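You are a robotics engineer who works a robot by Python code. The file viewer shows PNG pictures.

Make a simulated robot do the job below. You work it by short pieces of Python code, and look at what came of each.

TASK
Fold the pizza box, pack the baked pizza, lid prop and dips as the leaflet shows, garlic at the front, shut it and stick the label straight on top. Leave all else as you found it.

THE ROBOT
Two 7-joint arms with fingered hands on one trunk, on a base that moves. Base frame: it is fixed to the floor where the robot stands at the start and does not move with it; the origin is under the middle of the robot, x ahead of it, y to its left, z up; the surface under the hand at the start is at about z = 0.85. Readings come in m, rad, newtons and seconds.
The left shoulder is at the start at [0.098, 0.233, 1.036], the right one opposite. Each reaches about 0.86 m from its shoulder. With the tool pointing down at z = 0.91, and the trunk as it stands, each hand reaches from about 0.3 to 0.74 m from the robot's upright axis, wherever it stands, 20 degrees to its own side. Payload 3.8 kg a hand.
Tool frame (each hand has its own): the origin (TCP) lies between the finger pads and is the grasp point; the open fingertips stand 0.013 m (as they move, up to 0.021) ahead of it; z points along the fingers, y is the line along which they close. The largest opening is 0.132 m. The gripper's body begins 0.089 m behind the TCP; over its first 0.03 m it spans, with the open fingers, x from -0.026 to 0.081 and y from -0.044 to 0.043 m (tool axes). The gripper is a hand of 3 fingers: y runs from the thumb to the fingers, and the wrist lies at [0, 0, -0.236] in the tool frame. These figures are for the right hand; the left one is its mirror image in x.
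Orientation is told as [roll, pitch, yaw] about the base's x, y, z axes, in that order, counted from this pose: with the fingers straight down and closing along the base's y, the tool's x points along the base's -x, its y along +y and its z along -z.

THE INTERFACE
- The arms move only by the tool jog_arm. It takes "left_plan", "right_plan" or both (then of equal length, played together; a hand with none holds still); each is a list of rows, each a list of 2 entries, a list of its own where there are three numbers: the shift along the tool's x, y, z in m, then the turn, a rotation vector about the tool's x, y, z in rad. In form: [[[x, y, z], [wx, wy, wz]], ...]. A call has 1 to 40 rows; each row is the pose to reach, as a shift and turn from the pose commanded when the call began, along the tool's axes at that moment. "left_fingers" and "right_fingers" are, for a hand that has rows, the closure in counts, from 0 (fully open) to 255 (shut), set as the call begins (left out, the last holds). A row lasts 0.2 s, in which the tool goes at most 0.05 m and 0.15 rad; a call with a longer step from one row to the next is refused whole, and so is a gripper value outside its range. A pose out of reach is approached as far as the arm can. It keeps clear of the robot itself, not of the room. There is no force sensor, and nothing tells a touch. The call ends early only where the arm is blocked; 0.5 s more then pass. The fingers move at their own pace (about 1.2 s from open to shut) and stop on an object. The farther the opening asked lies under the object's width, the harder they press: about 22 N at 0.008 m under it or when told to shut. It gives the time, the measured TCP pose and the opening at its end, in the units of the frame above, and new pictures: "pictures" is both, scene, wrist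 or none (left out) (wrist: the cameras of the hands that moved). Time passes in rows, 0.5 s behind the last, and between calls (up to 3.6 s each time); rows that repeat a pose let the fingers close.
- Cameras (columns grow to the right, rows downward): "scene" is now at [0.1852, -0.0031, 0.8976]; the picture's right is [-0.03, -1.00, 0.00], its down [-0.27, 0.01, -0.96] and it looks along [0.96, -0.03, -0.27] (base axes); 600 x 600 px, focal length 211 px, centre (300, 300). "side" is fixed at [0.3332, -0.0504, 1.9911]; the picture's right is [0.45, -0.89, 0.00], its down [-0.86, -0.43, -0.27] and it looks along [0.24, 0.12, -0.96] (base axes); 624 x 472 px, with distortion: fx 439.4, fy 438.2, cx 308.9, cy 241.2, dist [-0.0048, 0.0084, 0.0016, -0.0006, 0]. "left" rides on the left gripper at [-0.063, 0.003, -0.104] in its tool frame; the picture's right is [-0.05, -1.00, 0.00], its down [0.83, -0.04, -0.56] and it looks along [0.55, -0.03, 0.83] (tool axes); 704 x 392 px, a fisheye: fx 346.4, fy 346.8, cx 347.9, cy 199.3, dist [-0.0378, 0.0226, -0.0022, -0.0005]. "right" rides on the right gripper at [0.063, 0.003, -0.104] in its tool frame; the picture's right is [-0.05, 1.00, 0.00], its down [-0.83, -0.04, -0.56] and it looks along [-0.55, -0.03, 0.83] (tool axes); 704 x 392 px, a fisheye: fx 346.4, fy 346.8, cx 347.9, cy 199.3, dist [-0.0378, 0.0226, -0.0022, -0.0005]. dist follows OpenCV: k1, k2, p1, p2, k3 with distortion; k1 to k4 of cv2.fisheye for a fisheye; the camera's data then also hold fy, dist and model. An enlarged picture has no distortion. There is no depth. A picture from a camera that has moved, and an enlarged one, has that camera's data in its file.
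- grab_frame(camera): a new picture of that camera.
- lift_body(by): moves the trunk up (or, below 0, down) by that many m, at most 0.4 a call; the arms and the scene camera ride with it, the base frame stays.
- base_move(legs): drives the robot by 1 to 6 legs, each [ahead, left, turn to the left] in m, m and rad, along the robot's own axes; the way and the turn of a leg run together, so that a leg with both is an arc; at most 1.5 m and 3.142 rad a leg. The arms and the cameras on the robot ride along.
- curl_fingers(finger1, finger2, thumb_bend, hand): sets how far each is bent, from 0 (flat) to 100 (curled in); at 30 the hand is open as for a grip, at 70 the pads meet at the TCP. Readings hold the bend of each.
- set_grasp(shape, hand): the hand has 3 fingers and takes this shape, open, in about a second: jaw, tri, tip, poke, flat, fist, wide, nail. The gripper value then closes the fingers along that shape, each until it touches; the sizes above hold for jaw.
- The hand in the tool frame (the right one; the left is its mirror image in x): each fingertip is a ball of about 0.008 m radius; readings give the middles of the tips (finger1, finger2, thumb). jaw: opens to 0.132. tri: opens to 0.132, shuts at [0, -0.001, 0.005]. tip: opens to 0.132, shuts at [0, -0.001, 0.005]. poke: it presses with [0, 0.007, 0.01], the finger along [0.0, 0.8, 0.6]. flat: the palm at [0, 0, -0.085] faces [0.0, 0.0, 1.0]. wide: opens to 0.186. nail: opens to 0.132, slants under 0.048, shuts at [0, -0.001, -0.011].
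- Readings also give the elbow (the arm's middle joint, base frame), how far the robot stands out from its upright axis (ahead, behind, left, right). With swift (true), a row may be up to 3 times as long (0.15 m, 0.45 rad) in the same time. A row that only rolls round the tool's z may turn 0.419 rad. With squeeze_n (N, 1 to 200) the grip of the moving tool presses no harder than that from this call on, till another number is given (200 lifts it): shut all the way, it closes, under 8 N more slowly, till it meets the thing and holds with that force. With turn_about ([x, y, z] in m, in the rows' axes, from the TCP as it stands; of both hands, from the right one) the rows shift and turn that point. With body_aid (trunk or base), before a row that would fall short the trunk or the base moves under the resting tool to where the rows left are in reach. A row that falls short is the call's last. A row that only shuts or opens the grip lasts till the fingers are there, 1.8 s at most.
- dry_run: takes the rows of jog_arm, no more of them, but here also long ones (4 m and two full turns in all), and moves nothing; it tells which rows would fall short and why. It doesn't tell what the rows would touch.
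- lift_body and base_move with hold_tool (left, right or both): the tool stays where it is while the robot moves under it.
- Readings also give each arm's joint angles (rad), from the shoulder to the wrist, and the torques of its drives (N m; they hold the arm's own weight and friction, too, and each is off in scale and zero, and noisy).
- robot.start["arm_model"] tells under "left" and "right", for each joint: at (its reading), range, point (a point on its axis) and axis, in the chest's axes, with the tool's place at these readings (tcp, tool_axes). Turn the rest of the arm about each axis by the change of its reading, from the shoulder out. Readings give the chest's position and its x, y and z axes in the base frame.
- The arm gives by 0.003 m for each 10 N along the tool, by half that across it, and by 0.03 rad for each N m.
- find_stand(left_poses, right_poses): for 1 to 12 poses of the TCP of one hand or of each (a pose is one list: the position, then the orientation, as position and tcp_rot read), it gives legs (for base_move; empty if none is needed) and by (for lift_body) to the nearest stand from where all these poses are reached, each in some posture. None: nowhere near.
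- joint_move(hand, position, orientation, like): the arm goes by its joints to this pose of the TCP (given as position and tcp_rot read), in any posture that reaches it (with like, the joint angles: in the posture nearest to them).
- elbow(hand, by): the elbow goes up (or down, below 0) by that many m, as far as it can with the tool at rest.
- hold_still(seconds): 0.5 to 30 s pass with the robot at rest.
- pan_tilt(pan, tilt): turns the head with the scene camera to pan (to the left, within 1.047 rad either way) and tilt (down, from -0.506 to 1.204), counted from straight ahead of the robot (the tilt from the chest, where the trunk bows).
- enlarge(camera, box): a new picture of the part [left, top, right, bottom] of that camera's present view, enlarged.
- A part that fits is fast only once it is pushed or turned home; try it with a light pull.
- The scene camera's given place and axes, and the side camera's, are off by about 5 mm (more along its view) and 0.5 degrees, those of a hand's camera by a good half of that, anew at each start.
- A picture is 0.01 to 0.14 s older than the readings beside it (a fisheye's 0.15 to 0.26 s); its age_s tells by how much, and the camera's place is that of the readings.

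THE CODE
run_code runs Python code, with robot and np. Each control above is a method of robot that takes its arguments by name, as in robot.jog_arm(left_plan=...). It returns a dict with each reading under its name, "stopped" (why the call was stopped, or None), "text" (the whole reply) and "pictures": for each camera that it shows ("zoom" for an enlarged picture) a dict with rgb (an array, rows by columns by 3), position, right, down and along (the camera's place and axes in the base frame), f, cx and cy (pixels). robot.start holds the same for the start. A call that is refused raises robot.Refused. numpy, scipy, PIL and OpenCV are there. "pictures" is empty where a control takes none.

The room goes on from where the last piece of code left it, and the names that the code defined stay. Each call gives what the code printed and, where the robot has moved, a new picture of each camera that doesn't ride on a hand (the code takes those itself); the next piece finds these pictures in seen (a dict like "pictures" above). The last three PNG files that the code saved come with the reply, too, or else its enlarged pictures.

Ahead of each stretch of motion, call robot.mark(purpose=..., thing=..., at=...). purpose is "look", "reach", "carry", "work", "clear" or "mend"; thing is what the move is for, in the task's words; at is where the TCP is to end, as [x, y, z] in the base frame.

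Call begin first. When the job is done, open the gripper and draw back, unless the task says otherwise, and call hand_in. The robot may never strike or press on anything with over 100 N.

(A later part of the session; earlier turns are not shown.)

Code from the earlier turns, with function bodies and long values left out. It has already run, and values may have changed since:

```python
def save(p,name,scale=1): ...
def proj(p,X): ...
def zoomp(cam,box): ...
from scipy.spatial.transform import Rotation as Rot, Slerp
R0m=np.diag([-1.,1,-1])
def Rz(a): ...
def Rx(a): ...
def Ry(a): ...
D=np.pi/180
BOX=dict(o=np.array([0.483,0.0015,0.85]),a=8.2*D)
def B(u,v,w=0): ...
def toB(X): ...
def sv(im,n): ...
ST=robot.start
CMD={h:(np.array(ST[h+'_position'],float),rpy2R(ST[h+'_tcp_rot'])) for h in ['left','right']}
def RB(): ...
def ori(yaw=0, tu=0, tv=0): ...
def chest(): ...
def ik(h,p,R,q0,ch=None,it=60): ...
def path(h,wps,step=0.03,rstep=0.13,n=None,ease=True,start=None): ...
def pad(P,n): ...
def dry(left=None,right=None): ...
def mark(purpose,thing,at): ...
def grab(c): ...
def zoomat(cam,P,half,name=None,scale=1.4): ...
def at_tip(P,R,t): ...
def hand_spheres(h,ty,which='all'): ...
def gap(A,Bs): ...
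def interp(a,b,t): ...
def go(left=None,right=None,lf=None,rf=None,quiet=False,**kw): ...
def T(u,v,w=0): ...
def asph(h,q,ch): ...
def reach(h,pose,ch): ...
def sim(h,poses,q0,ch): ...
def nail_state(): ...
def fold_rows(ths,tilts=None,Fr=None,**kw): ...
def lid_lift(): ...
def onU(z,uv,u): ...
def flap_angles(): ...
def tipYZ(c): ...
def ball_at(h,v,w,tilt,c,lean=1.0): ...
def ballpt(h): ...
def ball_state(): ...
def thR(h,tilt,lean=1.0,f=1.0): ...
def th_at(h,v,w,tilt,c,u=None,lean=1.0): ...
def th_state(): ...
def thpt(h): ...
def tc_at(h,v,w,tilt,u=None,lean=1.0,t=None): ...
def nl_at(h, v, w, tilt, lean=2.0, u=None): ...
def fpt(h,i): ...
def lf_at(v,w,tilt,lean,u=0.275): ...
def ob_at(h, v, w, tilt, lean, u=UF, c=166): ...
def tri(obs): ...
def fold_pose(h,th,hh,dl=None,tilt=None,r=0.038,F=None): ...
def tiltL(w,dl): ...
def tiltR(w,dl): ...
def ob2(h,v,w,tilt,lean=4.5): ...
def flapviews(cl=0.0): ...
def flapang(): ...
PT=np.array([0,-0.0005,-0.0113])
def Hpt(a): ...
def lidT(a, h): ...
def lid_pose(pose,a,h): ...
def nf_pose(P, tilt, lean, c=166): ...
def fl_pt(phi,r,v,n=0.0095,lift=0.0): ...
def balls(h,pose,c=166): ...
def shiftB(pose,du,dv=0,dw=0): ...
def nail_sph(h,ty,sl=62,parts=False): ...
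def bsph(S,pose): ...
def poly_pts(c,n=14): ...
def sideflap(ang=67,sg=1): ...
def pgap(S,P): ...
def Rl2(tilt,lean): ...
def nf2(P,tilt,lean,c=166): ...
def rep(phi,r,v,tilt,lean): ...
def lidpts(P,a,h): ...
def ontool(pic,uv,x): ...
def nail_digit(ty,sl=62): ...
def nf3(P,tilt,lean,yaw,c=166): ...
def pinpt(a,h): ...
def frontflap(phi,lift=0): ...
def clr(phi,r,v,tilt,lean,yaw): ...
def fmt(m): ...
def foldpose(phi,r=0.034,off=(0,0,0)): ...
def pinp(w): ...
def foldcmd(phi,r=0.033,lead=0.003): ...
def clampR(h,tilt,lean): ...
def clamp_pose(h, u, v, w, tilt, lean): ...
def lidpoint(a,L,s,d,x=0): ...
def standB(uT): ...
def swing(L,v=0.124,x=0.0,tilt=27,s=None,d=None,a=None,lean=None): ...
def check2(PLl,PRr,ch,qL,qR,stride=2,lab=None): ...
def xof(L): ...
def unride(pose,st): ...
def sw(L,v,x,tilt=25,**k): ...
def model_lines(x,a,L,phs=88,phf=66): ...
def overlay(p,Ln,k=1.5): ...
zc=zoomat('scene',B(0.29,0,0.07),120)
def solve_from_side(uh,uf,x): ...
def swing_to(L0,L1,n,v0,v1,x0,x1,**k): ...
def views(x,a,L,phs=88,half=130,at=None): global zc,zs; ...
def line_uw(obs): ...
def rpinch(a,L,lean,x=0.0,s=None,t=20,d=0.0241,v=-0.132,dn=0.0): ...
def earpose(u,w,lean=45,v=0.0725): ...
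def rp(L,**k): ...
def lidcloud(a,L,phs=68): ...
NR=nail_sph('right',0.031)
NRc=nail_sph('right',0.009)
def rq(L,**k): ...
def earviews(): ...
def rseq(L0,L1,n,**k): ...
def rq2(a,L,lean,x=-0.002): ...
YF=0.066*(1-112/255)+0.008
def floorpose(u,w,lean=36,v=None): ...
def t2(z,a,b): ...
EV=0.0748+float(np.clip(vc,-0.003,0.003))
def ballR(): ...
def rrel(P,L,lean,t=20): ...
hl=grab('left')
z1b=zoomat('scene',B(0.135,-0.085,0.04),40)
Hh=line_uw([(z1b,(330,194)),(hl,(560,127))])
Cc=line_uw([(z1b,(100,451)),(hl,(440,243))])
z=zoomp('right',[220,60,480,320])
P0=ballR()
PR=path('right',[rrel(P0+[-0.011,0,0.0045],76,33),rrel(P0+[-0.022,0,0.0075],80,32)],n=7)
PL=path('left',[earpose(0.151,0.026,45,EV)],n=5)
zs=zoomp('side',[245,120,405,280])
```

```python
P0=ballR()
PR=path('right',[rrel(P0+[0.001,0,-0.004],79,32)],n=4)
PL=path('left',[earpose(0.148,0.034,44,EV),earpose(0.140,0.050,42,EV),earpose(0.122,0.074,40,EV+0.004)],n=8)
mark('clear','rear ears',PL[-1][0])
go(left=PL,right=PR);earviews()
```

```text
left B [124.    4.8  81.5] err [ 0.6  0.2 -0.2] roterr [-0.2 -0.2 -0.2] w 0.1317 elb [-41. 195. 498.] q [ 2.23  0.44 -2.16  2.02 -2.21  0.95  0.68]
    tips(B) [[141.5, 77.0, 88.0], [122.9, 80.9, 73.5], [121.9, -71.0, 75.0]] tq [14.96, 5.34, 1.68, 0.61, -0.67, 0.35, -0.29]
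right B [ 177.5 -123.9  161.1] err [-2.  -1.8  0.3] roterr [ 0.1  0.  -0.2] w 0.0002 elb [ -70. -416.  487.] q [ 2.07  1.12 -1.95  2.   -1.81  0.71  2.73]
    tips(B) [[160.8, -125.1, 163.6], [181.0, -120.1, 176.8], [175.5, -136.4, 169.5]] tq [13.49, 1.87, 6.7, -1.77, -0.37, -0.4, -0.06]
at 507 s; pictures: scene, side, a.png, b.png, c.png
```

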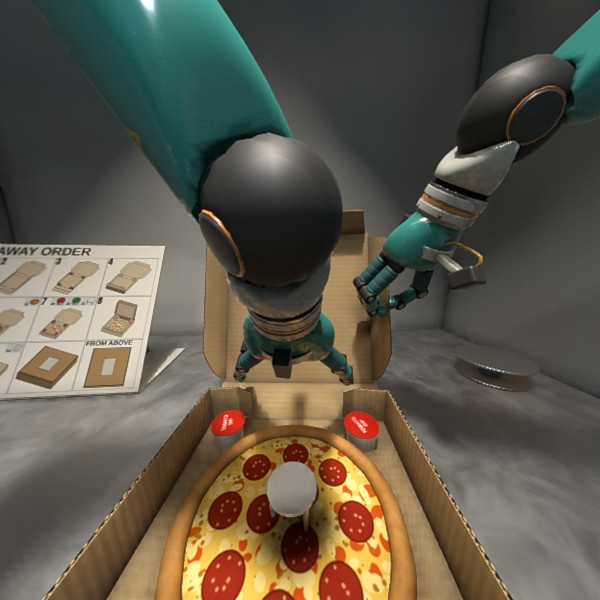

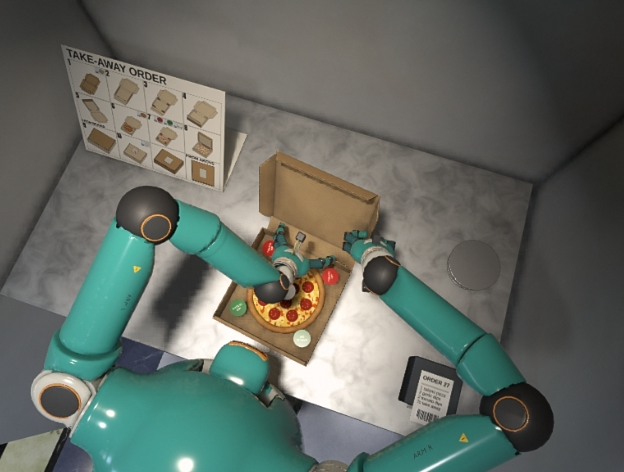

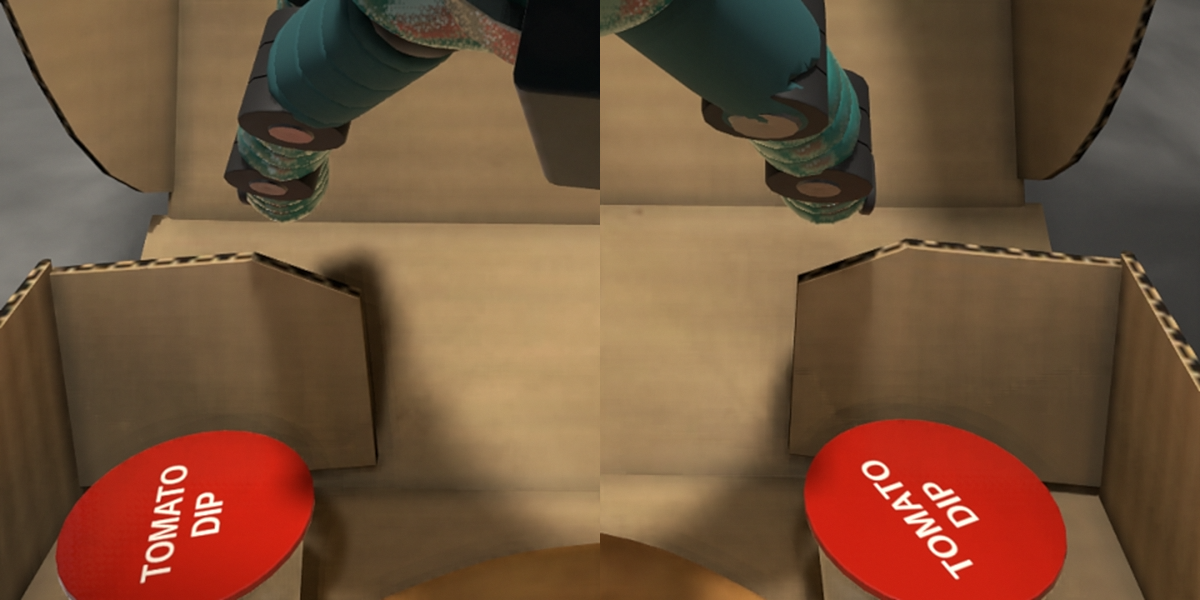

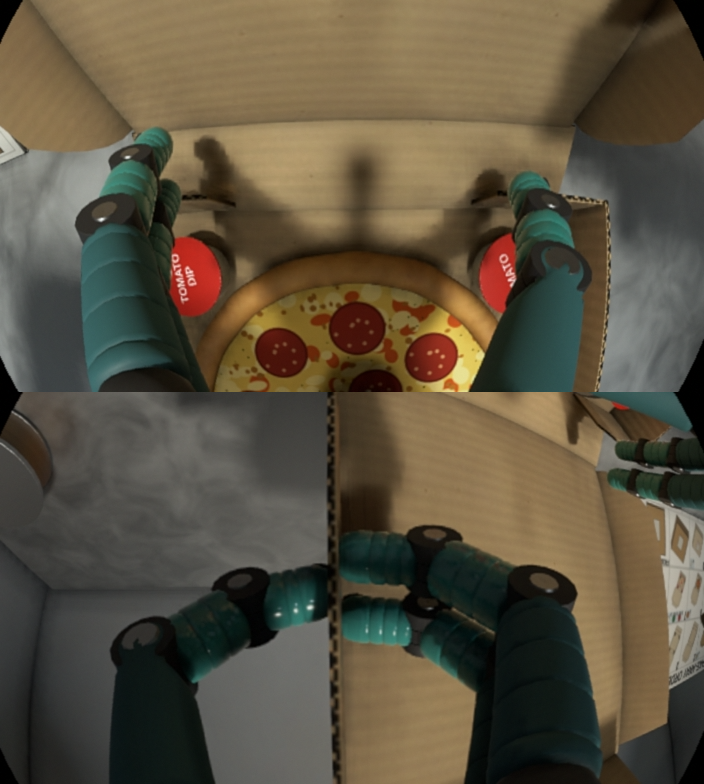

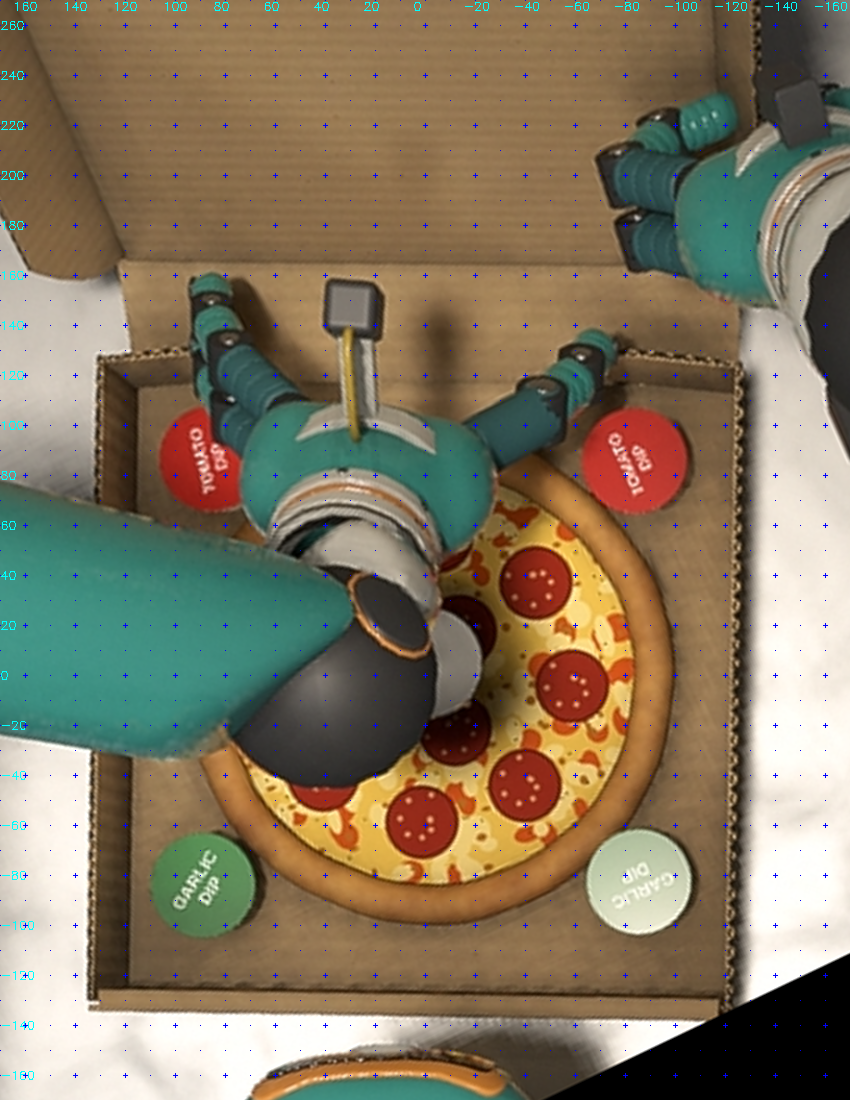

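```python
BOX['o']=B(-0.001,0.0045);BOX['a']+=-0.8*D
def pushpose(u,v,w,tilt=25,lean=22): return at_tip(B(u,v,w),ori(0,lean,-tilt),[0.012,YF,0.005])
wl=[pushpose(0.115,0.05,0.15,8,36),pushpose(0.118,0.04,0.265,16,32),pushpose(0.15,0.025,0.332,22,30),pushpose(0.215,0.01,0.335,25,28),pushpose(0.252,0.003,0.303,25,24),pushpose(0.254,0.002,0.262,25,20)]
PL=path('left',wl,step=0.028);print(len(PL))
HL2=hand_spheres('left',YF);LC=lidcloud(39,77);allc=np.vstack(list(LC.values()))
print([round(pgap(bsph(HL2,p),allc)*1e3) for p in PL])
print([round(gap(bsph(HL2,p),bsph(NRc,CMD['right']))*1e3) for p in PL])
qL,qR=check2(PL,pad([CMD['right']],len(PL)),chest(),ST['left_joint angles'],ST['right_joint angles'],2)
def toppush(a,L,tilt=25,lean=20,below=0.020,x=0.0):
    E=lidpoint(a,L,0.2525,0,x);lam=lean*D
    e=np.array([np.cos(L*D),np.sin(L*D)]);n=np.array([-e[1],e[0]])
    Q1=E+0.0108*np.array([np.cos(lam),np.sin(lam)])+below*np.array([np.sin(lam),-np.cos(lam)])   # edge on the shaft
    Q2=E-below*e-0.0095*n                                                                      # ball on the face
    Q=Q1 if L-90<lean else Q2
    return pushpose(Q[0],0.002,Q[1],tilt,lean)
print(toB(toppush(39,77)[0]),toB(wl[-1][0]))
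AP=np.array([(77,39),(90,50),(105,64),(122,80)])
Lp=np.arange(77,123,5.0);PP=[toppush(np.interp(L,*AP.T),L) for L in Lp]
check2(PP,pad([clamp_pose('right',0.25,0.19,0.2,22,25)],len(PP)),chest(),qL,[2,1,-1.7,1.4,-1,0.9,0.8],3,lab=Lp)
dry(left=PL)
```

```text
19
[37, 42, 47, 52, 57, 60, 67, 62, 50, 35, 31, 29, 19, 18, 28, 27, 19, 11, 3]
[63, 49, 40, 38, 38, 38, 42, 56, 62, 74, 86, 93, 105, 113, 120, 121, 116, 110, 103]
0 R e0.000 d0.388 [-0.13 -0.32  0.49] [ 2.1  1.1 -2.   2.  -1.8  0.7  2.7] | L e0.000 d0.376 [-0.03  0.29  0.51] [ 2.3  0.5 -2.1  2.  -2.2  0.9  0.7] gap 0.032 body 0.070 minv -0.374 leaf 0.230
2 R e0.000 d0.388 [-0.13 -0.32  0.49] [ 2.1  1.1 -2.   2.  -1.8  0.7  2.7] | L e0.000 d0.365 [-0.04  0.32  0.54] [ 2.3  0.6 -2.1  2.1 -2.1  0.8  0.6] gap 0.006 body 0.078 minv -0.374 leaf 0.236
4 R e0.000 d0.388 [-0.13 -0.32  0.49] [ 2.1  1.1 -2.   2.  -1.8  0.7  2.7] | L e0.000 d0.362 [-0.06  0.35  0.56] [ 2.4  0.7 -2.1  2.1 -1.9  0.8  0.5] gap -0.005 body 0.081 minv -0.374 leaf 0.247
6 R e0.000 d0.388 [-0.13 -0.32  0.49] [ 2.1  1.1 -2.   2.  -1.8  0.7  2.7] | L e0.000 d0.370 [-0.08  0.38  0.59] [ 2.5  0.8 -2.1  2.1 -1.7  0.7  0.3] gap 0.019 body 0.090 minv -0.374 leaf 0.264
8 R e0.000 d0.388 [-0.13 -0.32  0.49] [ 2.1  1.1 -2.   2.  -1.8  0.7  2.7] | L e0.000 d0.388 [-0.1   0.4   0.59] [ 2.5  0.9 -2.   2.  -1.4  0.7  0.1] gap 0.039 body 0.108 minv -0.374 leaf 0.283
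10 R e0.000 d0.388 [-0.13 -0.32  0.49] [ 2.1  1.1 -2.   2.  -1.8  0.7  2.7] | L e0.000 d0.428 [-0.1   0.41  0.59] [ 2.5  0.9 -1.9  1.8 -1.2  0.8 -0.2] gap 0.071 body 0.133 minv -0.374 leaf 0.299
12 R e0.000 d0.388 [-0.13 -0.32  0.49] [ 2.1  1.1 -2.   2.  -1.8  0.7  2.7] | L e0.000 d0.472 [-0.08  0.4   0.57] [ 2.4  0.9 -1.8  1.6 -1.1  0.8 -0.3] gap 0.094 body 0.128 minv -0.374 leaf 0.294
14 R e0.000 d0.388 [-0.13 -0.32  0.49] [ 2.1  1.1 -2.   2.  -1.8  0.7  2.7] | L e0.000 d0.521 [-0.05  0.37  0.55] [ 2.3  0.8 -1.8  1.4 -1.   0.9 -0.5] gap 0.117 body 0.117 minv -0.374 leaf 0.286
16 R e0.000 d0.388 [-0.13 -0.32  0.49] [ 2.1  1.1 -2.   2.  -1.8  0.7  2.7] | L e0.000 d0.548 [-0.03  0.35  0.52] [ 2.2  0.7 -1.8  1.2 -1.   0.9 -0.7] gap 0.113 body 0.109 minv -0.374 leaf 0.279
18 R e0.000 d0.388 [-0.13 -0.32  0.49] [ 2.1  1.1 -2.   2.  -1.8  0.7  2.7] | L e0.000 d0.554 [-0.02  0.34  0.5 ] [ 2.1  0.6 -1.7  1.1 -1.   0.9 -0.7] gap 0.097 body 0.108 minv -0.374 leaf 0.273
[ 0.25432132 -0.03507433  0.29241246] [ 0.26356621 -0.03507433  0.28900075]
77.0 R e0.000 d0.533 [-0.12 -0.33  0.45] [ 1.9  1.1 -1.7  1.3 -1.1  0.9  0.6] | L e0.000 d0.546 [-0.02  0.35  0.5 ] [ 2.2  0.7 -1.7  1.2 -1.   0.9 -0.7] gap 0.097 body 0.111 minv -0.382 leaf 0.275
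92.0 R e0.000 d0.533 [-0.12 -0.33  0.45] [ 1.9  1.1 -1.7  1.3 -1.1  0.9  0.6] | L e0.000 d0.482 [-0.05  0.39  0.54] [ 2.3  0.8 -1.8  1.6 -1.   0.8 -0.5] gap 0.119 body 0.125 minv -0.382 leaf 0.296
107.0 R e0.000 d0.533 [-0.12 -0.33  0.45] [ 1.9  1.1 -1.7  1.3 -1.1  0.9  0.6] | L e0.000 d0.414 [-0.08  0.41  0.57] [ 2.4  0.9 -1.9  1.9 -1.1  0.8 -0.2] gap 0.167 body 0.130 minv -0.382 leaf 0.325
122.0 R e0.000 d0.533 [-0.12 -0.33  0.45] [ 1.9  1.1 -1.7  1.3 -1.1  0.9  0.6] | L e0.000 d0.346 [-0.11  0.42  0.6 ] [ 2.5  1.  -1.9  2.2 -1.2  0.6  0.1] gap 0.217 body 0.071 minv -0.382 leaf 0.355
dry: every row is in reach
at 507 s; pictures: scene, side
```

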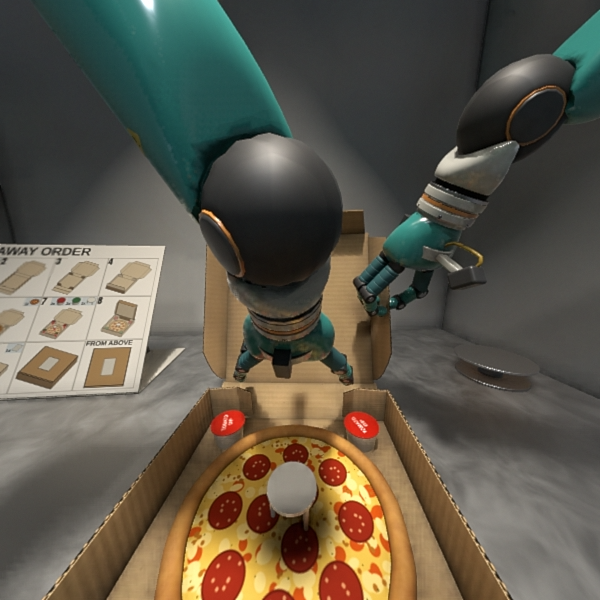

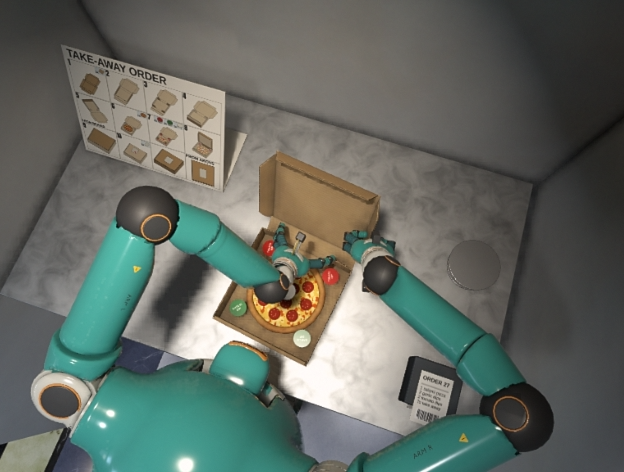

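```python
wl=[pushpose(0.115,0.066,0.15,8,36),pushpose(0.118,0.055,0.265,16,32),pushpose(0.15,0.03,0.334,22,30),pushpose(0.215,0.01,0.337,25,28),pushpose(0.254,0.003,0.305,25,24),pushpose(0.254,0.002,0.262,25,20)]
PL=path('left',wl,step=0.028)
mark('reach','lid of the pizza box',PL[-1][0])
go(left=PL,lf=112)
z=zoomat('scene',B(0.21,0.0,0.24),85);save(z,'a.png',1.4);save(grab('left'),'b.png',1.3);z=zoomat('side',B(0.22,0.0,0.27),60);save(z,'c.png',1.5)
```

```text
left B [263.8 -33.4 289.8] err [0.3 1.7 0.8] roterr [ 0.2 -0.1 -0.4] w 0.0741 elb [-42. 254. 496.] q [ 2.15  0.66 -1.74  1.15 -0.95  0.95 -0.72]
    tips(B) [[277.8, 7.2, 270.6], [255.5, 4.1, 263.4], [264.7, -77.2, 305.8]] tq [17.01, 3.87, 3.13, 0.44, 0.11, 0.17, -0.12]
at 511 s; pictures: scene, side, a.png, b.png, c.png
```

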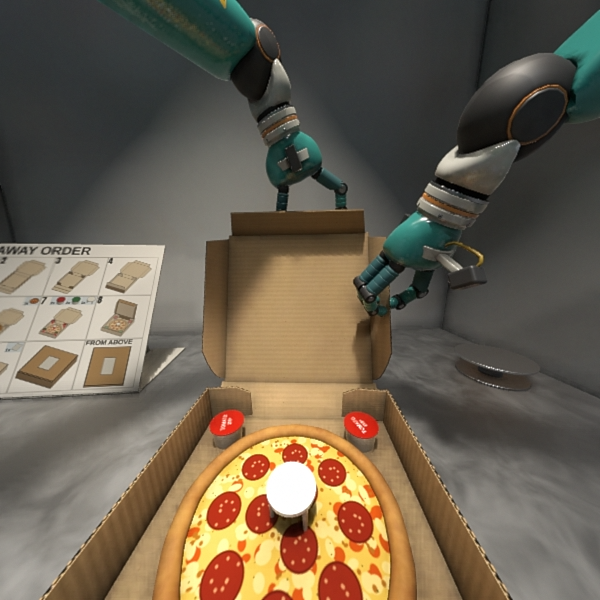

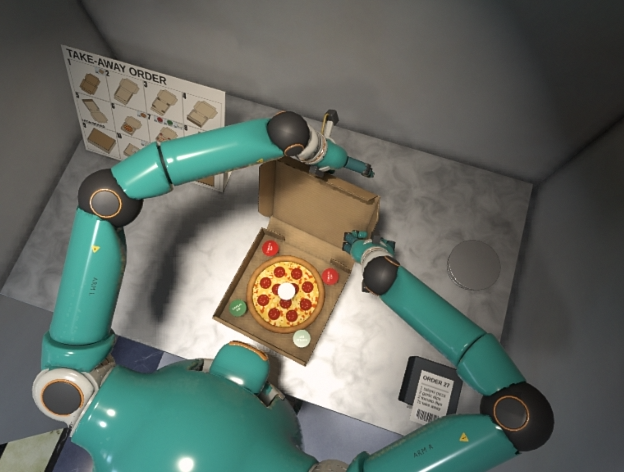

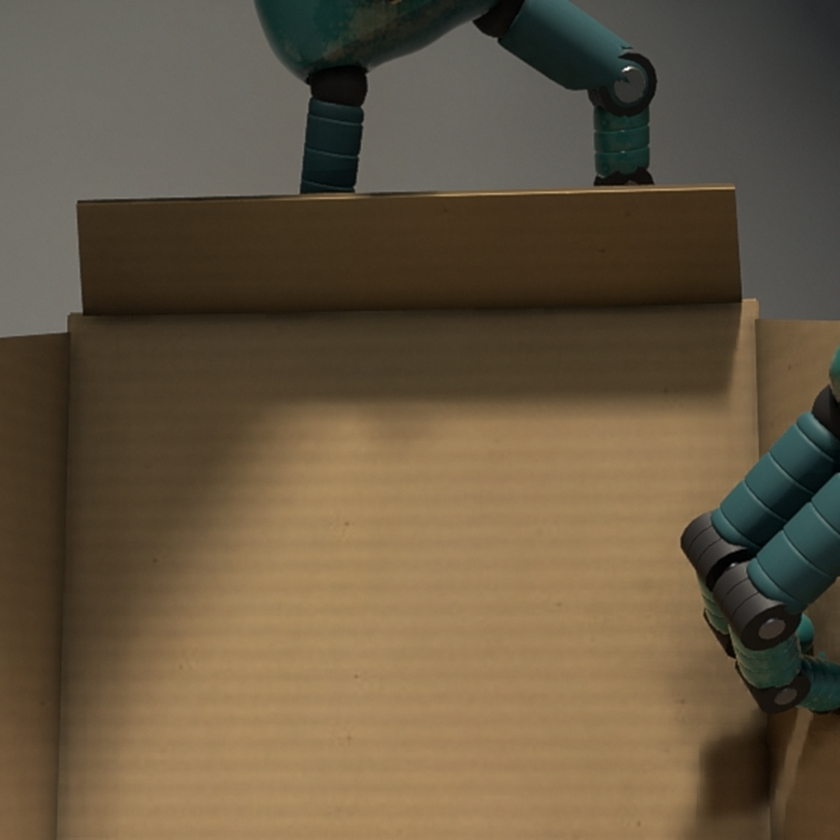

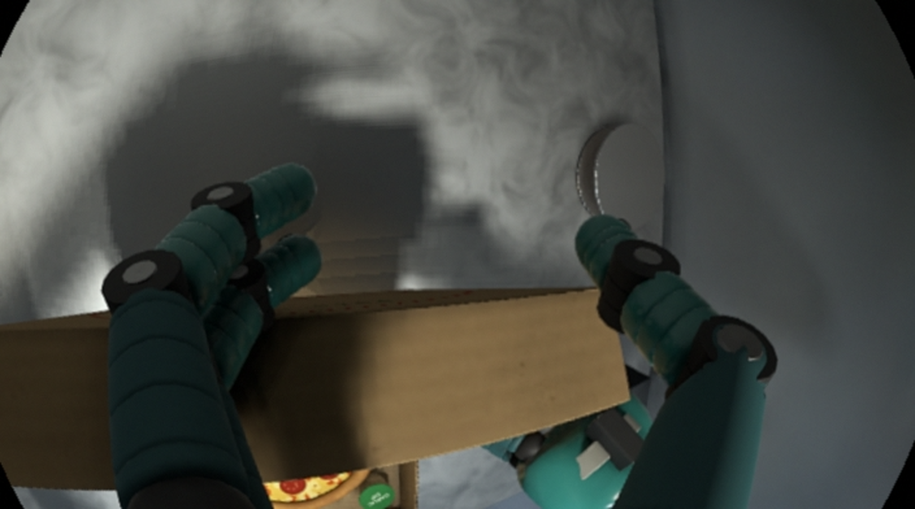

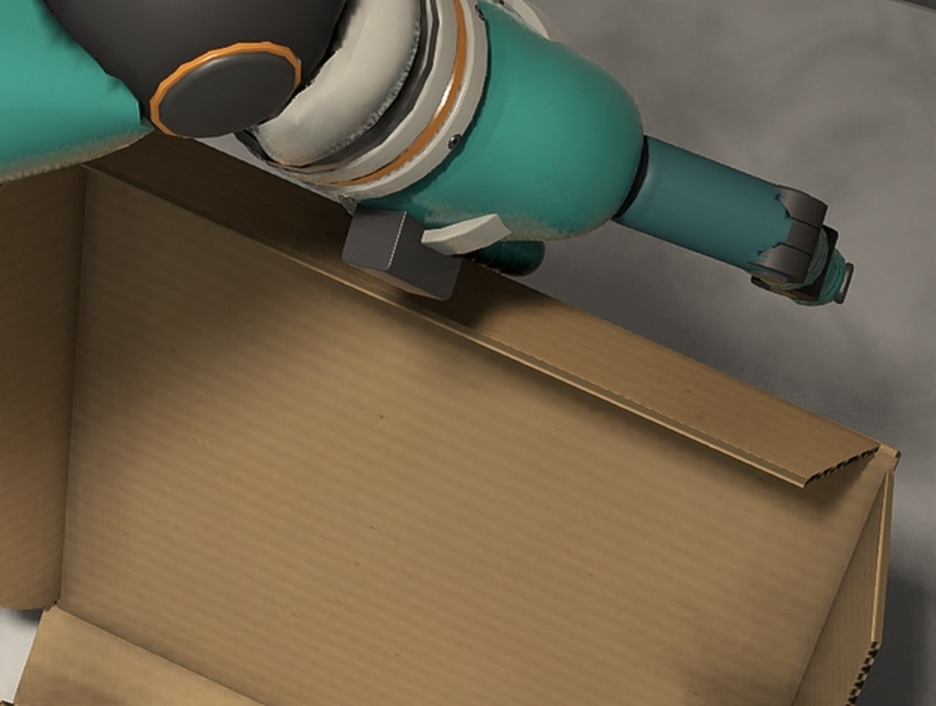

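```python
PL=path('left',[toppush(39,77.5)],n=3)
cur=CMD['right'];PR=[cur]*3+path('right',[shiftB(cur,-0.022,-0.009,0.005),shiftB(cur,-0.048,-0.028,0.012)],n=4)
LC=lidcloud(39,77);print([round(pgap(bsph(nail_sph('right',0.021),p),LC['lid'])*1e3) for p in PR])
mark('clear',"lid's side flap",PR[-1][0])
go(left=PL,right=PR,rf=205)
hovR=clamp_pose('right',0.215,0.185,0.20,22,24)
cur=CMD['right'];mid=(shiftB(cur,0.0,-0.075,0.015)[0],interp(cur,hovR,0.25)[1])
PR=path('right',[mid,hovR],n=16);n=len(PR)
tt=np.linspace(0,1,n-2)[1:];ee=tt-0.6*np.sin(2*np.pi*tt)/(2*np.pi);Lq=[77.5]*3+list(77.5+(102-77.5)*ee)
PL=[toppush(np.interp(L,*AP.T),L) for L in Lq];print(len(PL),len(PR))
HR=hand_spheres('right',0.074)
cl=[round(pgap(bsph(HR if i>3 else NR,p),np.vstack(list(lidcloud(np.interp(L,*AP.T),L).values())))*1e3) for i,(p,L) in enumerate(zip(PR,Lq))];print(cl)
check2(PL,PR,chest(),ST['left_joint angles'],ST['right_joint angles'],3)
```

```text
[15, 15, 15, 27, 41, 55, 65]
left B [251.7 -33.7 293.9] err [-0.4  1.3  1. ] roterr [ 0.1 -0.1 -0.3] w 0.074 elb [-49. 265. 504.] q [ 2.16  0.68 -1.75  1.22 -0.96  0.93 -0.68]
    tips(B) [[265.7, 6.8, 274.7], [243.3, 3.7, 267.4], [252.7, -77.5, 310.0]] tq [18.66, 4.92, 3.08, -0.32, -0.24, -0.38, -0.1]
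right B [ 134.1 -154.9  172. ] err [-0.2 -2.8 -0.8] roterr [-0.3  0.1 -0.3] w 0.024 elb [-100. -460.  493.] q [ 2.11  1.27 -1.96  2.21 -1.87  0.77  2.78]
    tips(B) [[111.5, -141.6, 176.1], [130.5, -134.0, 188.0], [137.1, -177.6, 179.2]] tq [11.65, 0.37, 5.84, -2.1, -0.26, -0.24, -0.02]
16 16
[27, 34, 46, 57, 46, 46, 41, 33, 25, 26, 36, 47, 57, 70, 84, 99]
0 R e0.000 d0.336 [-0.18 -0.37  0.49] [ 2.1  1.3 -2.   2.2 -1.8  0.7  2.7] | L e0.000 d0.545 [-0.02  0.35  0.5 ] [ 2.2  0.7 -1.8  1.2 -1.   0.9 -0.7] gap 0.146 body 0.111 minv -0.419 leaf 0.275
3 R e0.000 d0.338 [-0.23 -0.4   0.49] [ 2.1  1.5 -2.   2.2 -1.7  0.7  2.2] | L e0.000 d0.542 [-0.02  0.35  0.51] [ 2.2  0.7 -1.8  1.2 -1.   0.9 -0.7] gap 0.173 body 0.112 minv -0.448 leaf 0.276
6 R e0.000 d0.349 [-0.23 -0.4   0.49] [ 2.2  1.5 -2.   2.2 -1.6  0.7  1.9] | L e0.000 d0.523 [-0.03  0.37  0.52] [ 2.2  0.7 -1.8  1.3 -1.   0.9 -0.6] gap 0.157 body 0.117 minv -0.450 leaf 0.282
9 R e0.000 d0.391 [-0.21 -0.39  0.49] [ 2.1  1.4 -2.   2.  -1.4  0.7  1.5] | L e0.000 d0.486 [-0.05  0.39  0.54] [ 2.3  0.8 -1.8  1.5 -1.   0.9 -0.5] gap 0.115 body 0.125 minv -0.440 leaf 0.295
12 R e0.000 d0.447 [-0.18 -0.37  0.48] [ 2.1  1.3 -1.9  1.7 -1.2  0.7  1. ] | L e0.000 d0.453 [-0.06  0.4   0.56] [ 2.3  0.9 -1.8  1.7 -1.   0.8 -0.4] gap 0.104 body 0.130 minv -0.420 leaf 0.309
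15 R e0.000 d0.503 [-0.14 -0.34  0.47] [ 2.   1.2 -1.8  1.5 -1.1  0.8  0.7] | L e0.000 d0.438 [-0.07  0.41  0.56] [ 2.4  0.9 -1.8  1.8 -1.1  0.8 -0.3] gap 0.127 body 0.132 minv -0.394 leaf 0.315
at 513 s; pictures: scene, side
```

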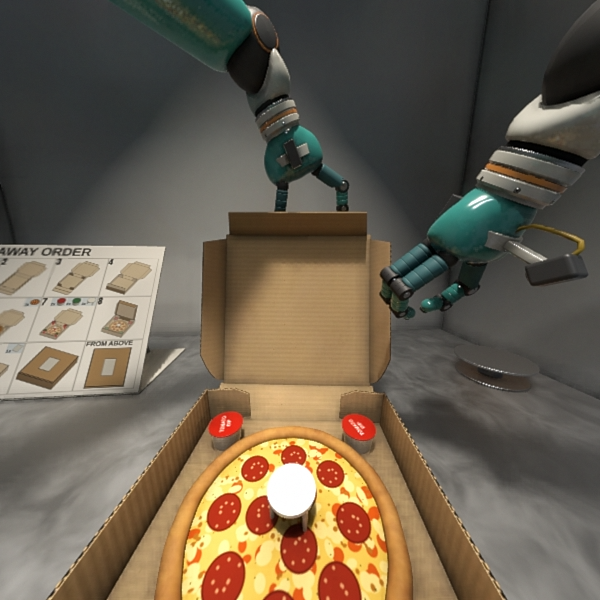

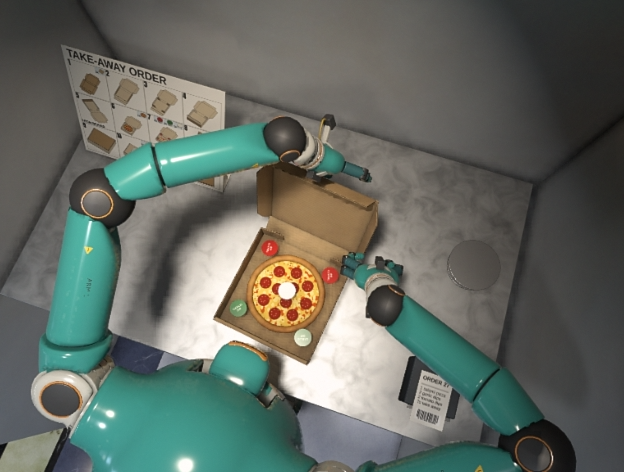

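```python
hovR=clamp_pose('right',0.215,0.18,0.20,16,24)
cur=CMD['right'];mid=(shiftB(cur,0.008,-0.062,0.012)[0],ori(28,24,6))
PR=path('right',[mid,hovR],n=16);n=len(PR)
tt=np.linspace(0,1,n-3)[1:];ee=tt-0.6*np.sin(2*np.pi*tt)/(2*np.pi);Lq=[77.5]*4+list(77.5+(102-77.5)*ee)
PL=[toppush(np.interp(L,*AP.T),L) for L in Lq];print(len(PL),len(PR))
cl=[round(pgap(bsph(HR if i>2 else NR,p),np.vstack(list(lidcloud(np.interp(L,*AP.T),L).values())))*1e3) for i,(p,L) in enumerate(zip(PR,Lq))];print(cl)
a_=sim('right',PR,ST['right_joint angles'],chest());ev=min(x[2][1] for x in a_);print('elbow v',ev)
assert min(cl)>10 and ev>-0.395
mark('work','lid of the pizza box',PL[-1][0])
go(left=PL,right=PR,rf=0)
def views(x,a,L,phs=88,half=130,at=None):
    global zs,zc
    zs=zoomp('side',[195,130,415,380]);zc=zoomat('scene',B(*(at or (0.13+x,0,0.12))),half)
    sv(overlay(zs,model_lines(x,a,L,phs),1.7),'a.png');sv(overlay(zc,model_lines(x,a,L,phs),1.7),'b.png')
    sv(np.vstack([grab('left')['rgb'],grab('right')['rgb']]),'c.png')
views(0,61,102,68,half=170)
```

```text
16 16
[25, 30, 38, 26, 25, 21, 15, 8, 8, 18, 30, 41, 54, 68, 82, 96]
elbow v -0.36515309929533885
Traceback (most recent call last):
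  File "code346", line 8, in <module>
    assert min(cl)>10 and ev>-0.395
           ^^^^^^^^^^^^^^^^^^^^^^^^
AssertionError
at 513 s; pictures: none, as the robot has not moved
```

```python
hovR=clamp_pose('right',0.215,0.188,0.20,16,24)
mid=(shiftB(cur,0.010,-0.074,0.012)[0],ori(30,24,6))
PR=path('right',[mid,hovR],n=16)
cl=[round(pgap(bsph(HR if i>2 else NR,p),np.vstack(list(lidcloud(np.interp(L,*AP.T),L).values())))*1e3) for i,(p,L) in enumerate(zip(PR,Lq))];print(cl)
a_=sim('right',PR,ST['right_joint angles'],chest());ev=min(x[2][1] for x in a_);print('elbow v',ev)
assert min(cl)>12 and ev>-0.395 and len(PR)==len(PL)
mark('work','lid of the pizza box',PL[-1][0])
go(left=PL,right=PR,rf=0)
def views(x,a,L,phs=88,half=130,at=None):
    global zs,zc
    zs=zoomp('side',[195,130,415,380]);zc=zoomat('scene',B(*(at or (0.13+x,0,0.12))),half)
    sv(overlay(zs,model_lines(x,a,L,phs),1.7),'a.png');sv(overlay(zc,model_lines(x,a,L,phs),1.7),'b.png')
    sv(np.vstack([grab('left')['rgb'],grab('right')['rgb']]),'c.png')
views(0,61,102,68,half=190)
```

```text
[25, 31, 42, 28, 27, 25, 22, 18, 19, 29, 40, 50, 62, 74, 88, 101]
elbow v -0.37072228430135906
left B [128.1 -35.  306.7] err [-1.   0.1 -0. ] roterr [ 0.  -0.2 -0.3] w 0.0732 elb [-104.  309.  570.] q [ 2.38  0.89 -1.84  1.78 -1.06  0.78 -0.31]
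    tips(B) [[142.0, 5.6, 287.4], [119.7, 2.4, 280.1], [129.1, -78.7, 322.9]] tq [14.67, 3.52, 3.6, -1.18, -0.41, -0.41, -0.11]
right B [ 279.7 -210.4  229.2] err [-0.9 -1.3 -0.8] roterr [ 0.3  0.2 -0.2] w 0.1321 elb [ -64. -435.  474.] q [ 2.    1.15 -1.8   1.47 -1.2   0.91  0.76]
    tips(B) [[214.4, -211.9, 192.7], [215.3, -189.4, 198.5], [350.4, -218.3, 255.0]] tq [14.99, 3.05, 6.08, -2.13, -0.17, -0.48, 0.04]
at 517 s; pictures: scene, side, a.png, b.png, c.png
```

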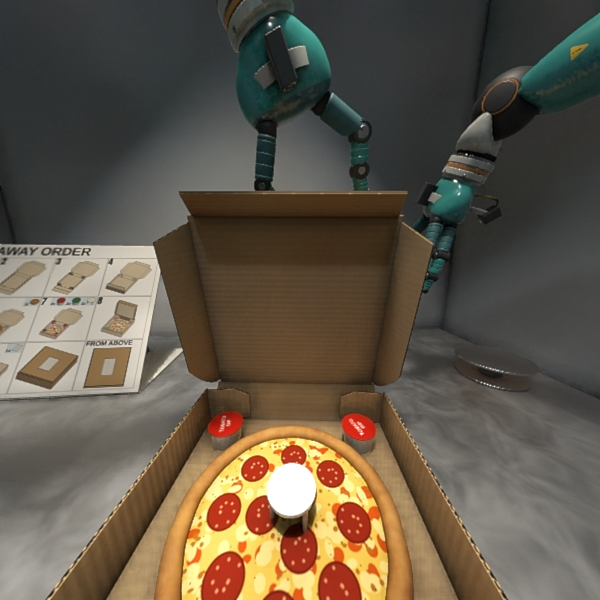

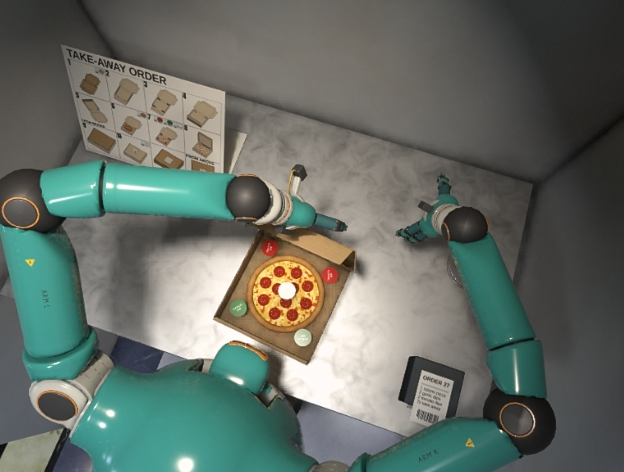

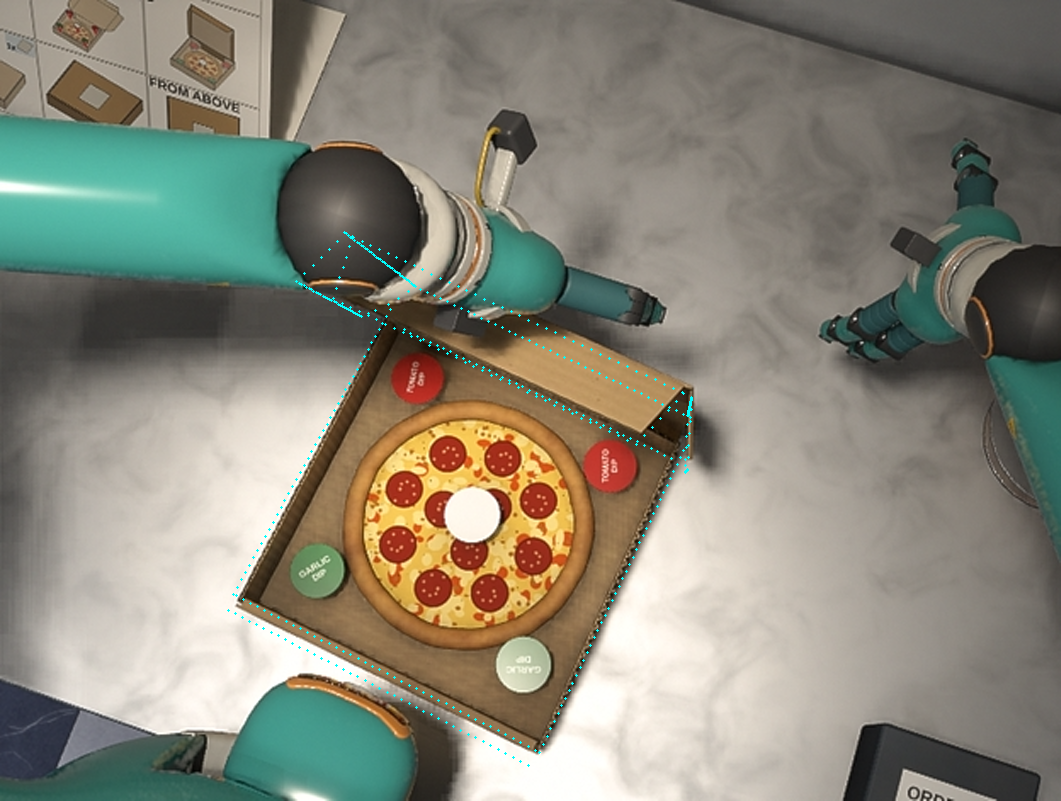

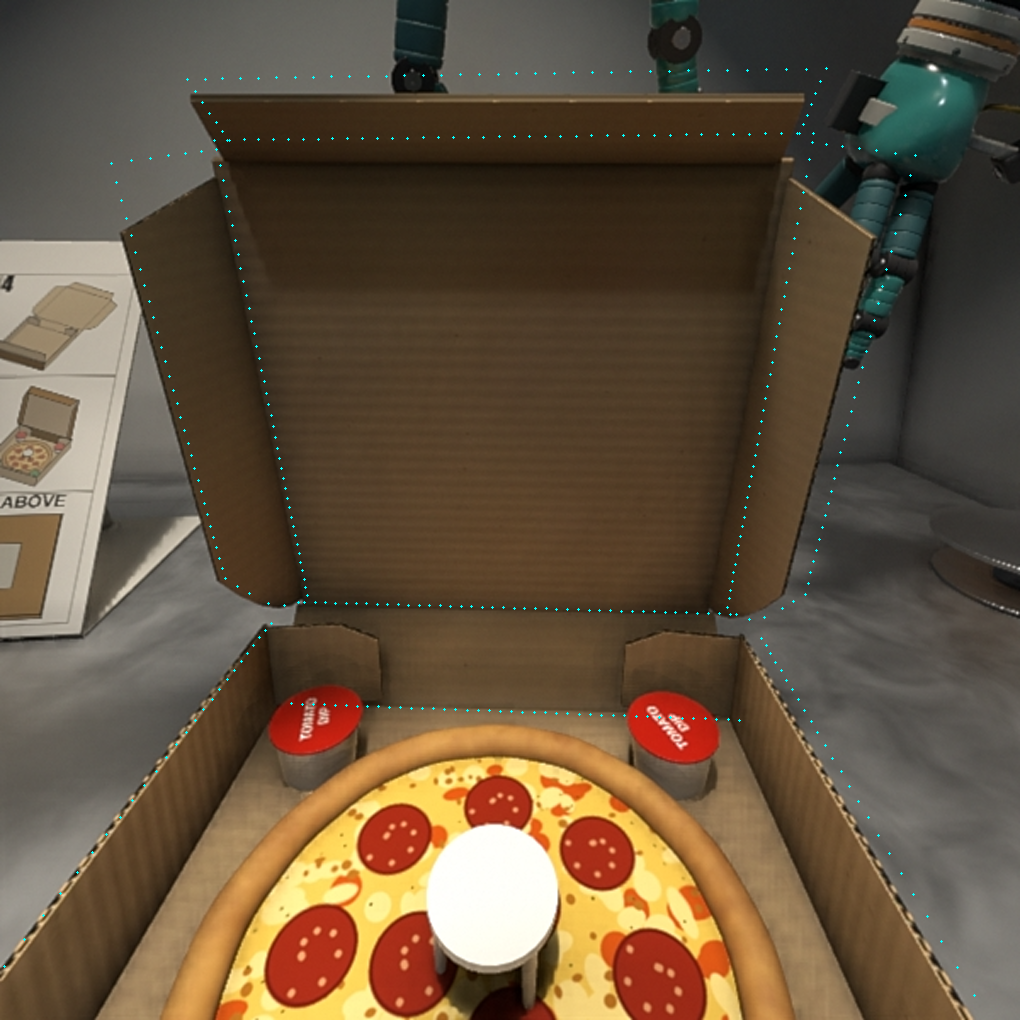

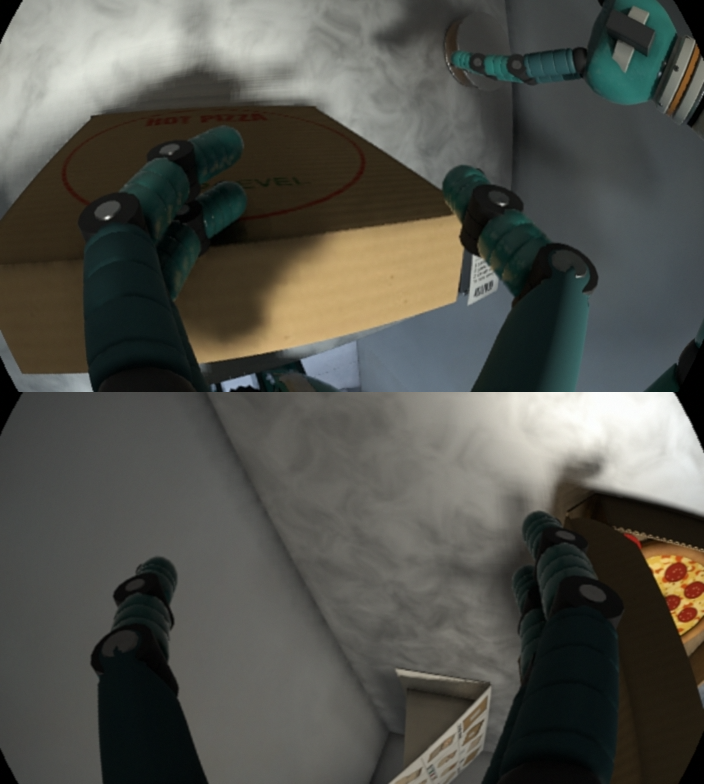

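```python
zr=zoomp('right',[520,60,680,220]);save(zr,'a.png',1.3)
z2=zoomat('scene',B(0.14,-0.11,0.04),30);save(z2,'b.png',1.3)
for a in (45,50,55,60,65):
    H=Hpt(a);print(a,(proj(zr,B(H[0],-0.126,H[1]))[0]*1.3).round(),(proj(z2,B(H[0],-0.1225,H[1]))[0]*1.3).round())
print('crease',(proj(zr,B(0.129,-0.126,0.002))[0]*1.3).round(),'wall top',(proj(zr,B(0.127,-0.128,0.054))[0]*1.3).round(),(proj(z2,B(0.127,-0.128,0.054))[0]*1.3).round())
```

```text
45 [167. 470.] [436. 261.]
50 [182. 478.] [447. 254.]
55 [197. 484.] [458. 251.]
60 [215. 491.] [470. 252.]
65 [233. 496.] [482. 256.]
crease [308. 408.] wall top [349. 505.] [609. 368.]
at 517 s; pictures: a.png, b.png
```

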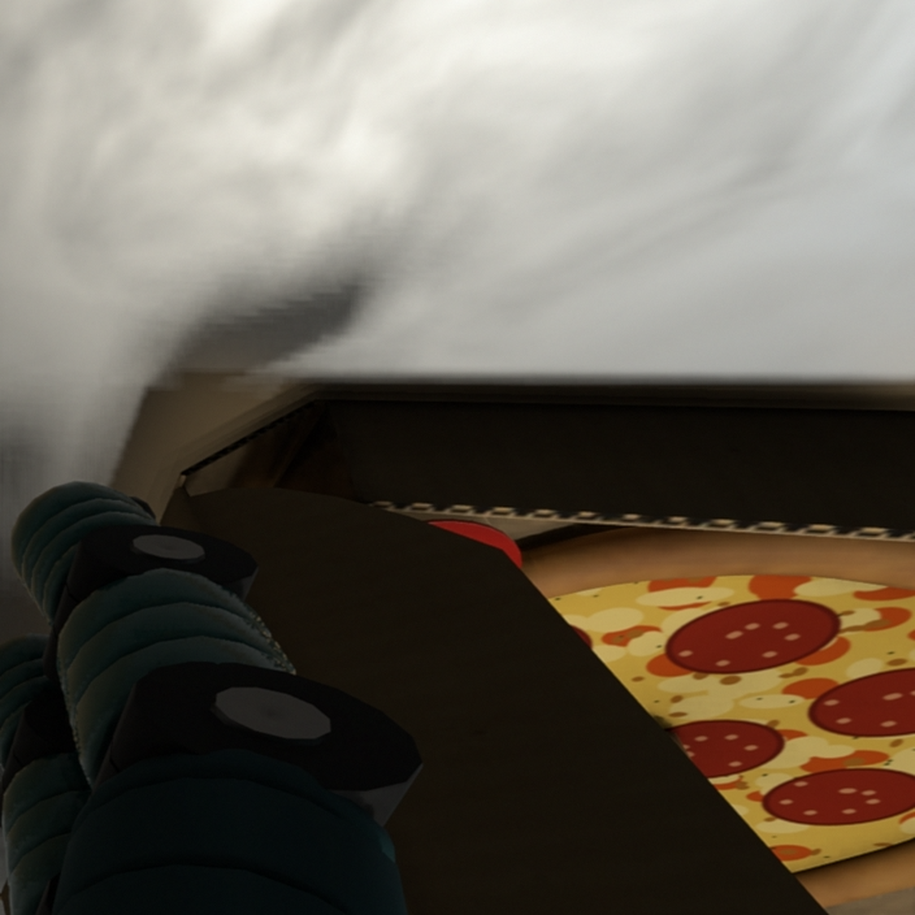

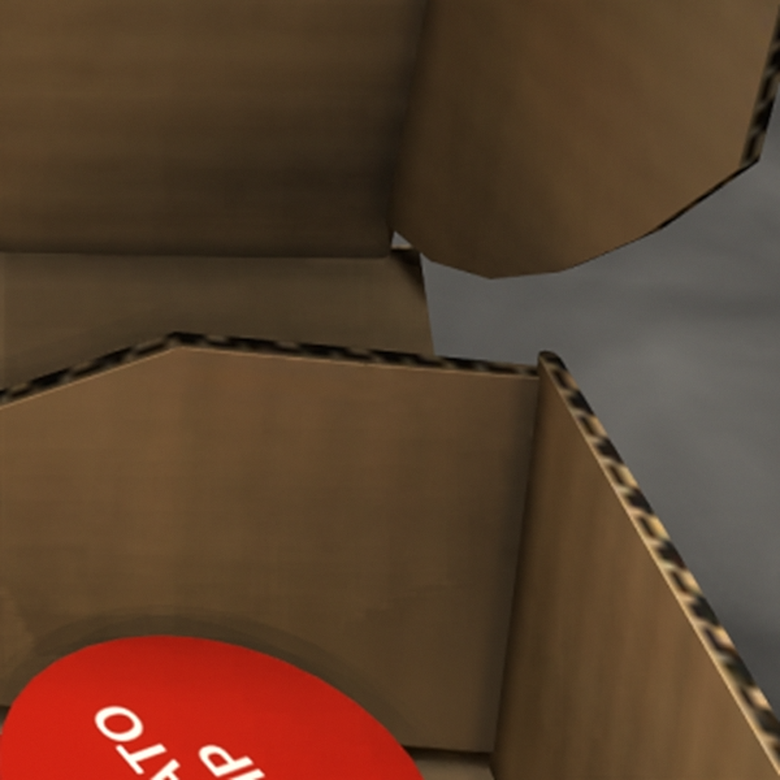

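```python
def wallpinch(u,tilt,lean,dz=0.0,v=-0.128,w=0.040):
    R=ori(0,lean,tilt);p=at_tip(B(u,v,w),R,PT);return (p[0]+np.array([0,0,dz]),R)
ch=chest();print('shoulders',toB(T(*reach('right',CMD['right'],ch)[1])),toB(T(*reach('left',CMD['left'],ch)[1])))
for u,tilt,lean in [(-0.035,20,0),(-0.035,15,0),(-0.02,20,0),(-0.02,22,-5),(0.0,25,0)]:
    tg=wallpinch(u,tilt,lean);PRt=path('right',[clamp_pose('right',0.08,0.2,0.14,16,15),wallpinch(u,tilt,lean,0.05),tg])
    s_=sim('right',PRt,ST['right_joint angles'],ch)
    print(u,tilt,lean,'d %.3f'%reach('right',tg,ch)[0],'err %.3f'%max(x[1] for x in s_),'elb',s_[-1][2].round(3),'min v %.3f'%min(x[2][1] for x in s_),s_[-1][0].round(1),{L:round(pgap(bsph(NRc,tg),np.vstack(list(lidcloud(90,L).values())))*1e3) for L in (110,115,120)})
for tilt,lean in [(45,-10),(40,-10),(35,-10)]:
    wl=[pushpose(0.127,0.004,0.272,30,0),pushpose(0.140,0.008,0.235,tilt-8,lean),pushpose(0.145,0.01,0.16,tilt,lean),pushpose(0.145,0.01,0.09,tilt,lean),pushpose(0.145,0.01,0.048,tilt,lean),pushpose(0.136,0.01,0.047,tilt,lean)]
    sts=[(48,102),(49,99),(55,101),(68,107),(82,107),(90,116)];q=np.array(ST['left_joint angles']);prev=CMD['left'];out=[]
    for p,(a,L) in zip(wl,sts):
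        for pp in path('left',[p],start=prev): q,e,pts=ik('left',*pp,q,ch)
        prev=p;cl=np.vstack(list(lidcloud(a,L).values()));A=asph('left',q,ch)[9:];A=np.c_[np.array([toB(T(*x[:3])) for x in A]),A[:,3]]
        out.append('d%.3f e%.3f body %d arm %d q6 %.1f'%(reach('left',p,ch)[0],e,pgap(bsph(hand_spheres('left',YF,'body'),p),cl)*1e3,pgap(A,cl)*1e3,q[5]))
    print(tilt,lean,out,q.round(1))
```

```text
shoulders [-0.31259783 -0.25635632  0.35761473] [-0.33439154  0.20850906  0.35761473]
-0.035 20 0 d 0.302 err 0.013 elb [-0.101 -0.253  0.516] min v -0.381 [ 2.2  0.9 -2.5  2.3 -1.4  0.1  3. ] {110: 28, 115: 19, 120: 16}
-0.035 15 0 d 0.304 err 0.015 elb [-0.096 -0.225  0.528] min v -0.381 [ 2.3  0.8 -2.5  2.3 -1.3  0.2  3. ] {110: 13, 115: 3, 120: 1}
-0.02 20 0 d 0.316 err 0.006 elb [-0.099 -0.251  0.515] min v -0.381 [ 2.2  0.9 -2.5  2.3 -1.4  0.1  3. ] {110: 21, 115: 15, 120: 9}
-0.02 22 -5 d 0.334 err 0.000 elb [-0.119 -0.335  0.443] min v -0.380 [ 1.9  1.1 -2.1  2.2 -1.4  0.5  2.8] {110: 22, 115: 15, 120: 3}
0.0 25 0 d 0.334 err 0.000 elb [-0.125 -0.343  0.44 ] min v -0.381 [ 1.9  1.1 -2.1  2.2 -1.5  0.4  2.9] {110: 21, 115: 10, 120: 0}
45 -10 ['d0.510 e0.000 body 70 arm 159 q6 1.1', 'd0.544 e0.000 body 37 arm 114 q6 1.2', 'd0.537 e0.000 body 12 arm 51 q6 1.1', 'd0.541 e0.000 body 24 arm 46 q6 1.0', 'd0.548 e0.000 body 23 arm 45 q6 1.0', 'd0.540 e0.000 body 37 arm 70 q6 1.0'] [ 1.6  0.7 -1.6  1.3 -0.6  1.  -1.2]
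40 -10 ['d0.510 e0.000 body 70 arm 159 q6 1.1', 'd0.550 e0.000 body 40 arm 118 q6 1.3', 'd0.539 e0.000 body 12 arm 53 q6 1.1', 'd0.542 e0.000 body 25 arm 38 q6 1.0', 'd0.549 e0.000 body 24 arm 38 q6 1.0', 'd0.540 e0.000 body 39 arm 64 q6 1.0'] [ 1.6  0.7 -1.6  1.3 -0.7  1.  -1.2]
35 -10 ['d0.510 e0.000 body 70 arm 159 q6 1.1', 'd0.555 e0.000 body 42 arm 120 q6 1.3', 'd0.543 e0.000 body 13 arm 55 q6 1.1', 'd0.545 e0.000 body 26 arm 32 q6 1.0', 'd0.550 e0.000 body 25 arm 27 q6 1.0', 'd0.541 e0.000 body 40 arm 58 q6 1.0'] [ 1.7  0.7 -1.7  1.3 -0.7  1.  -1.1]
at 517 s; pictures: none, as the robot has not moved
```

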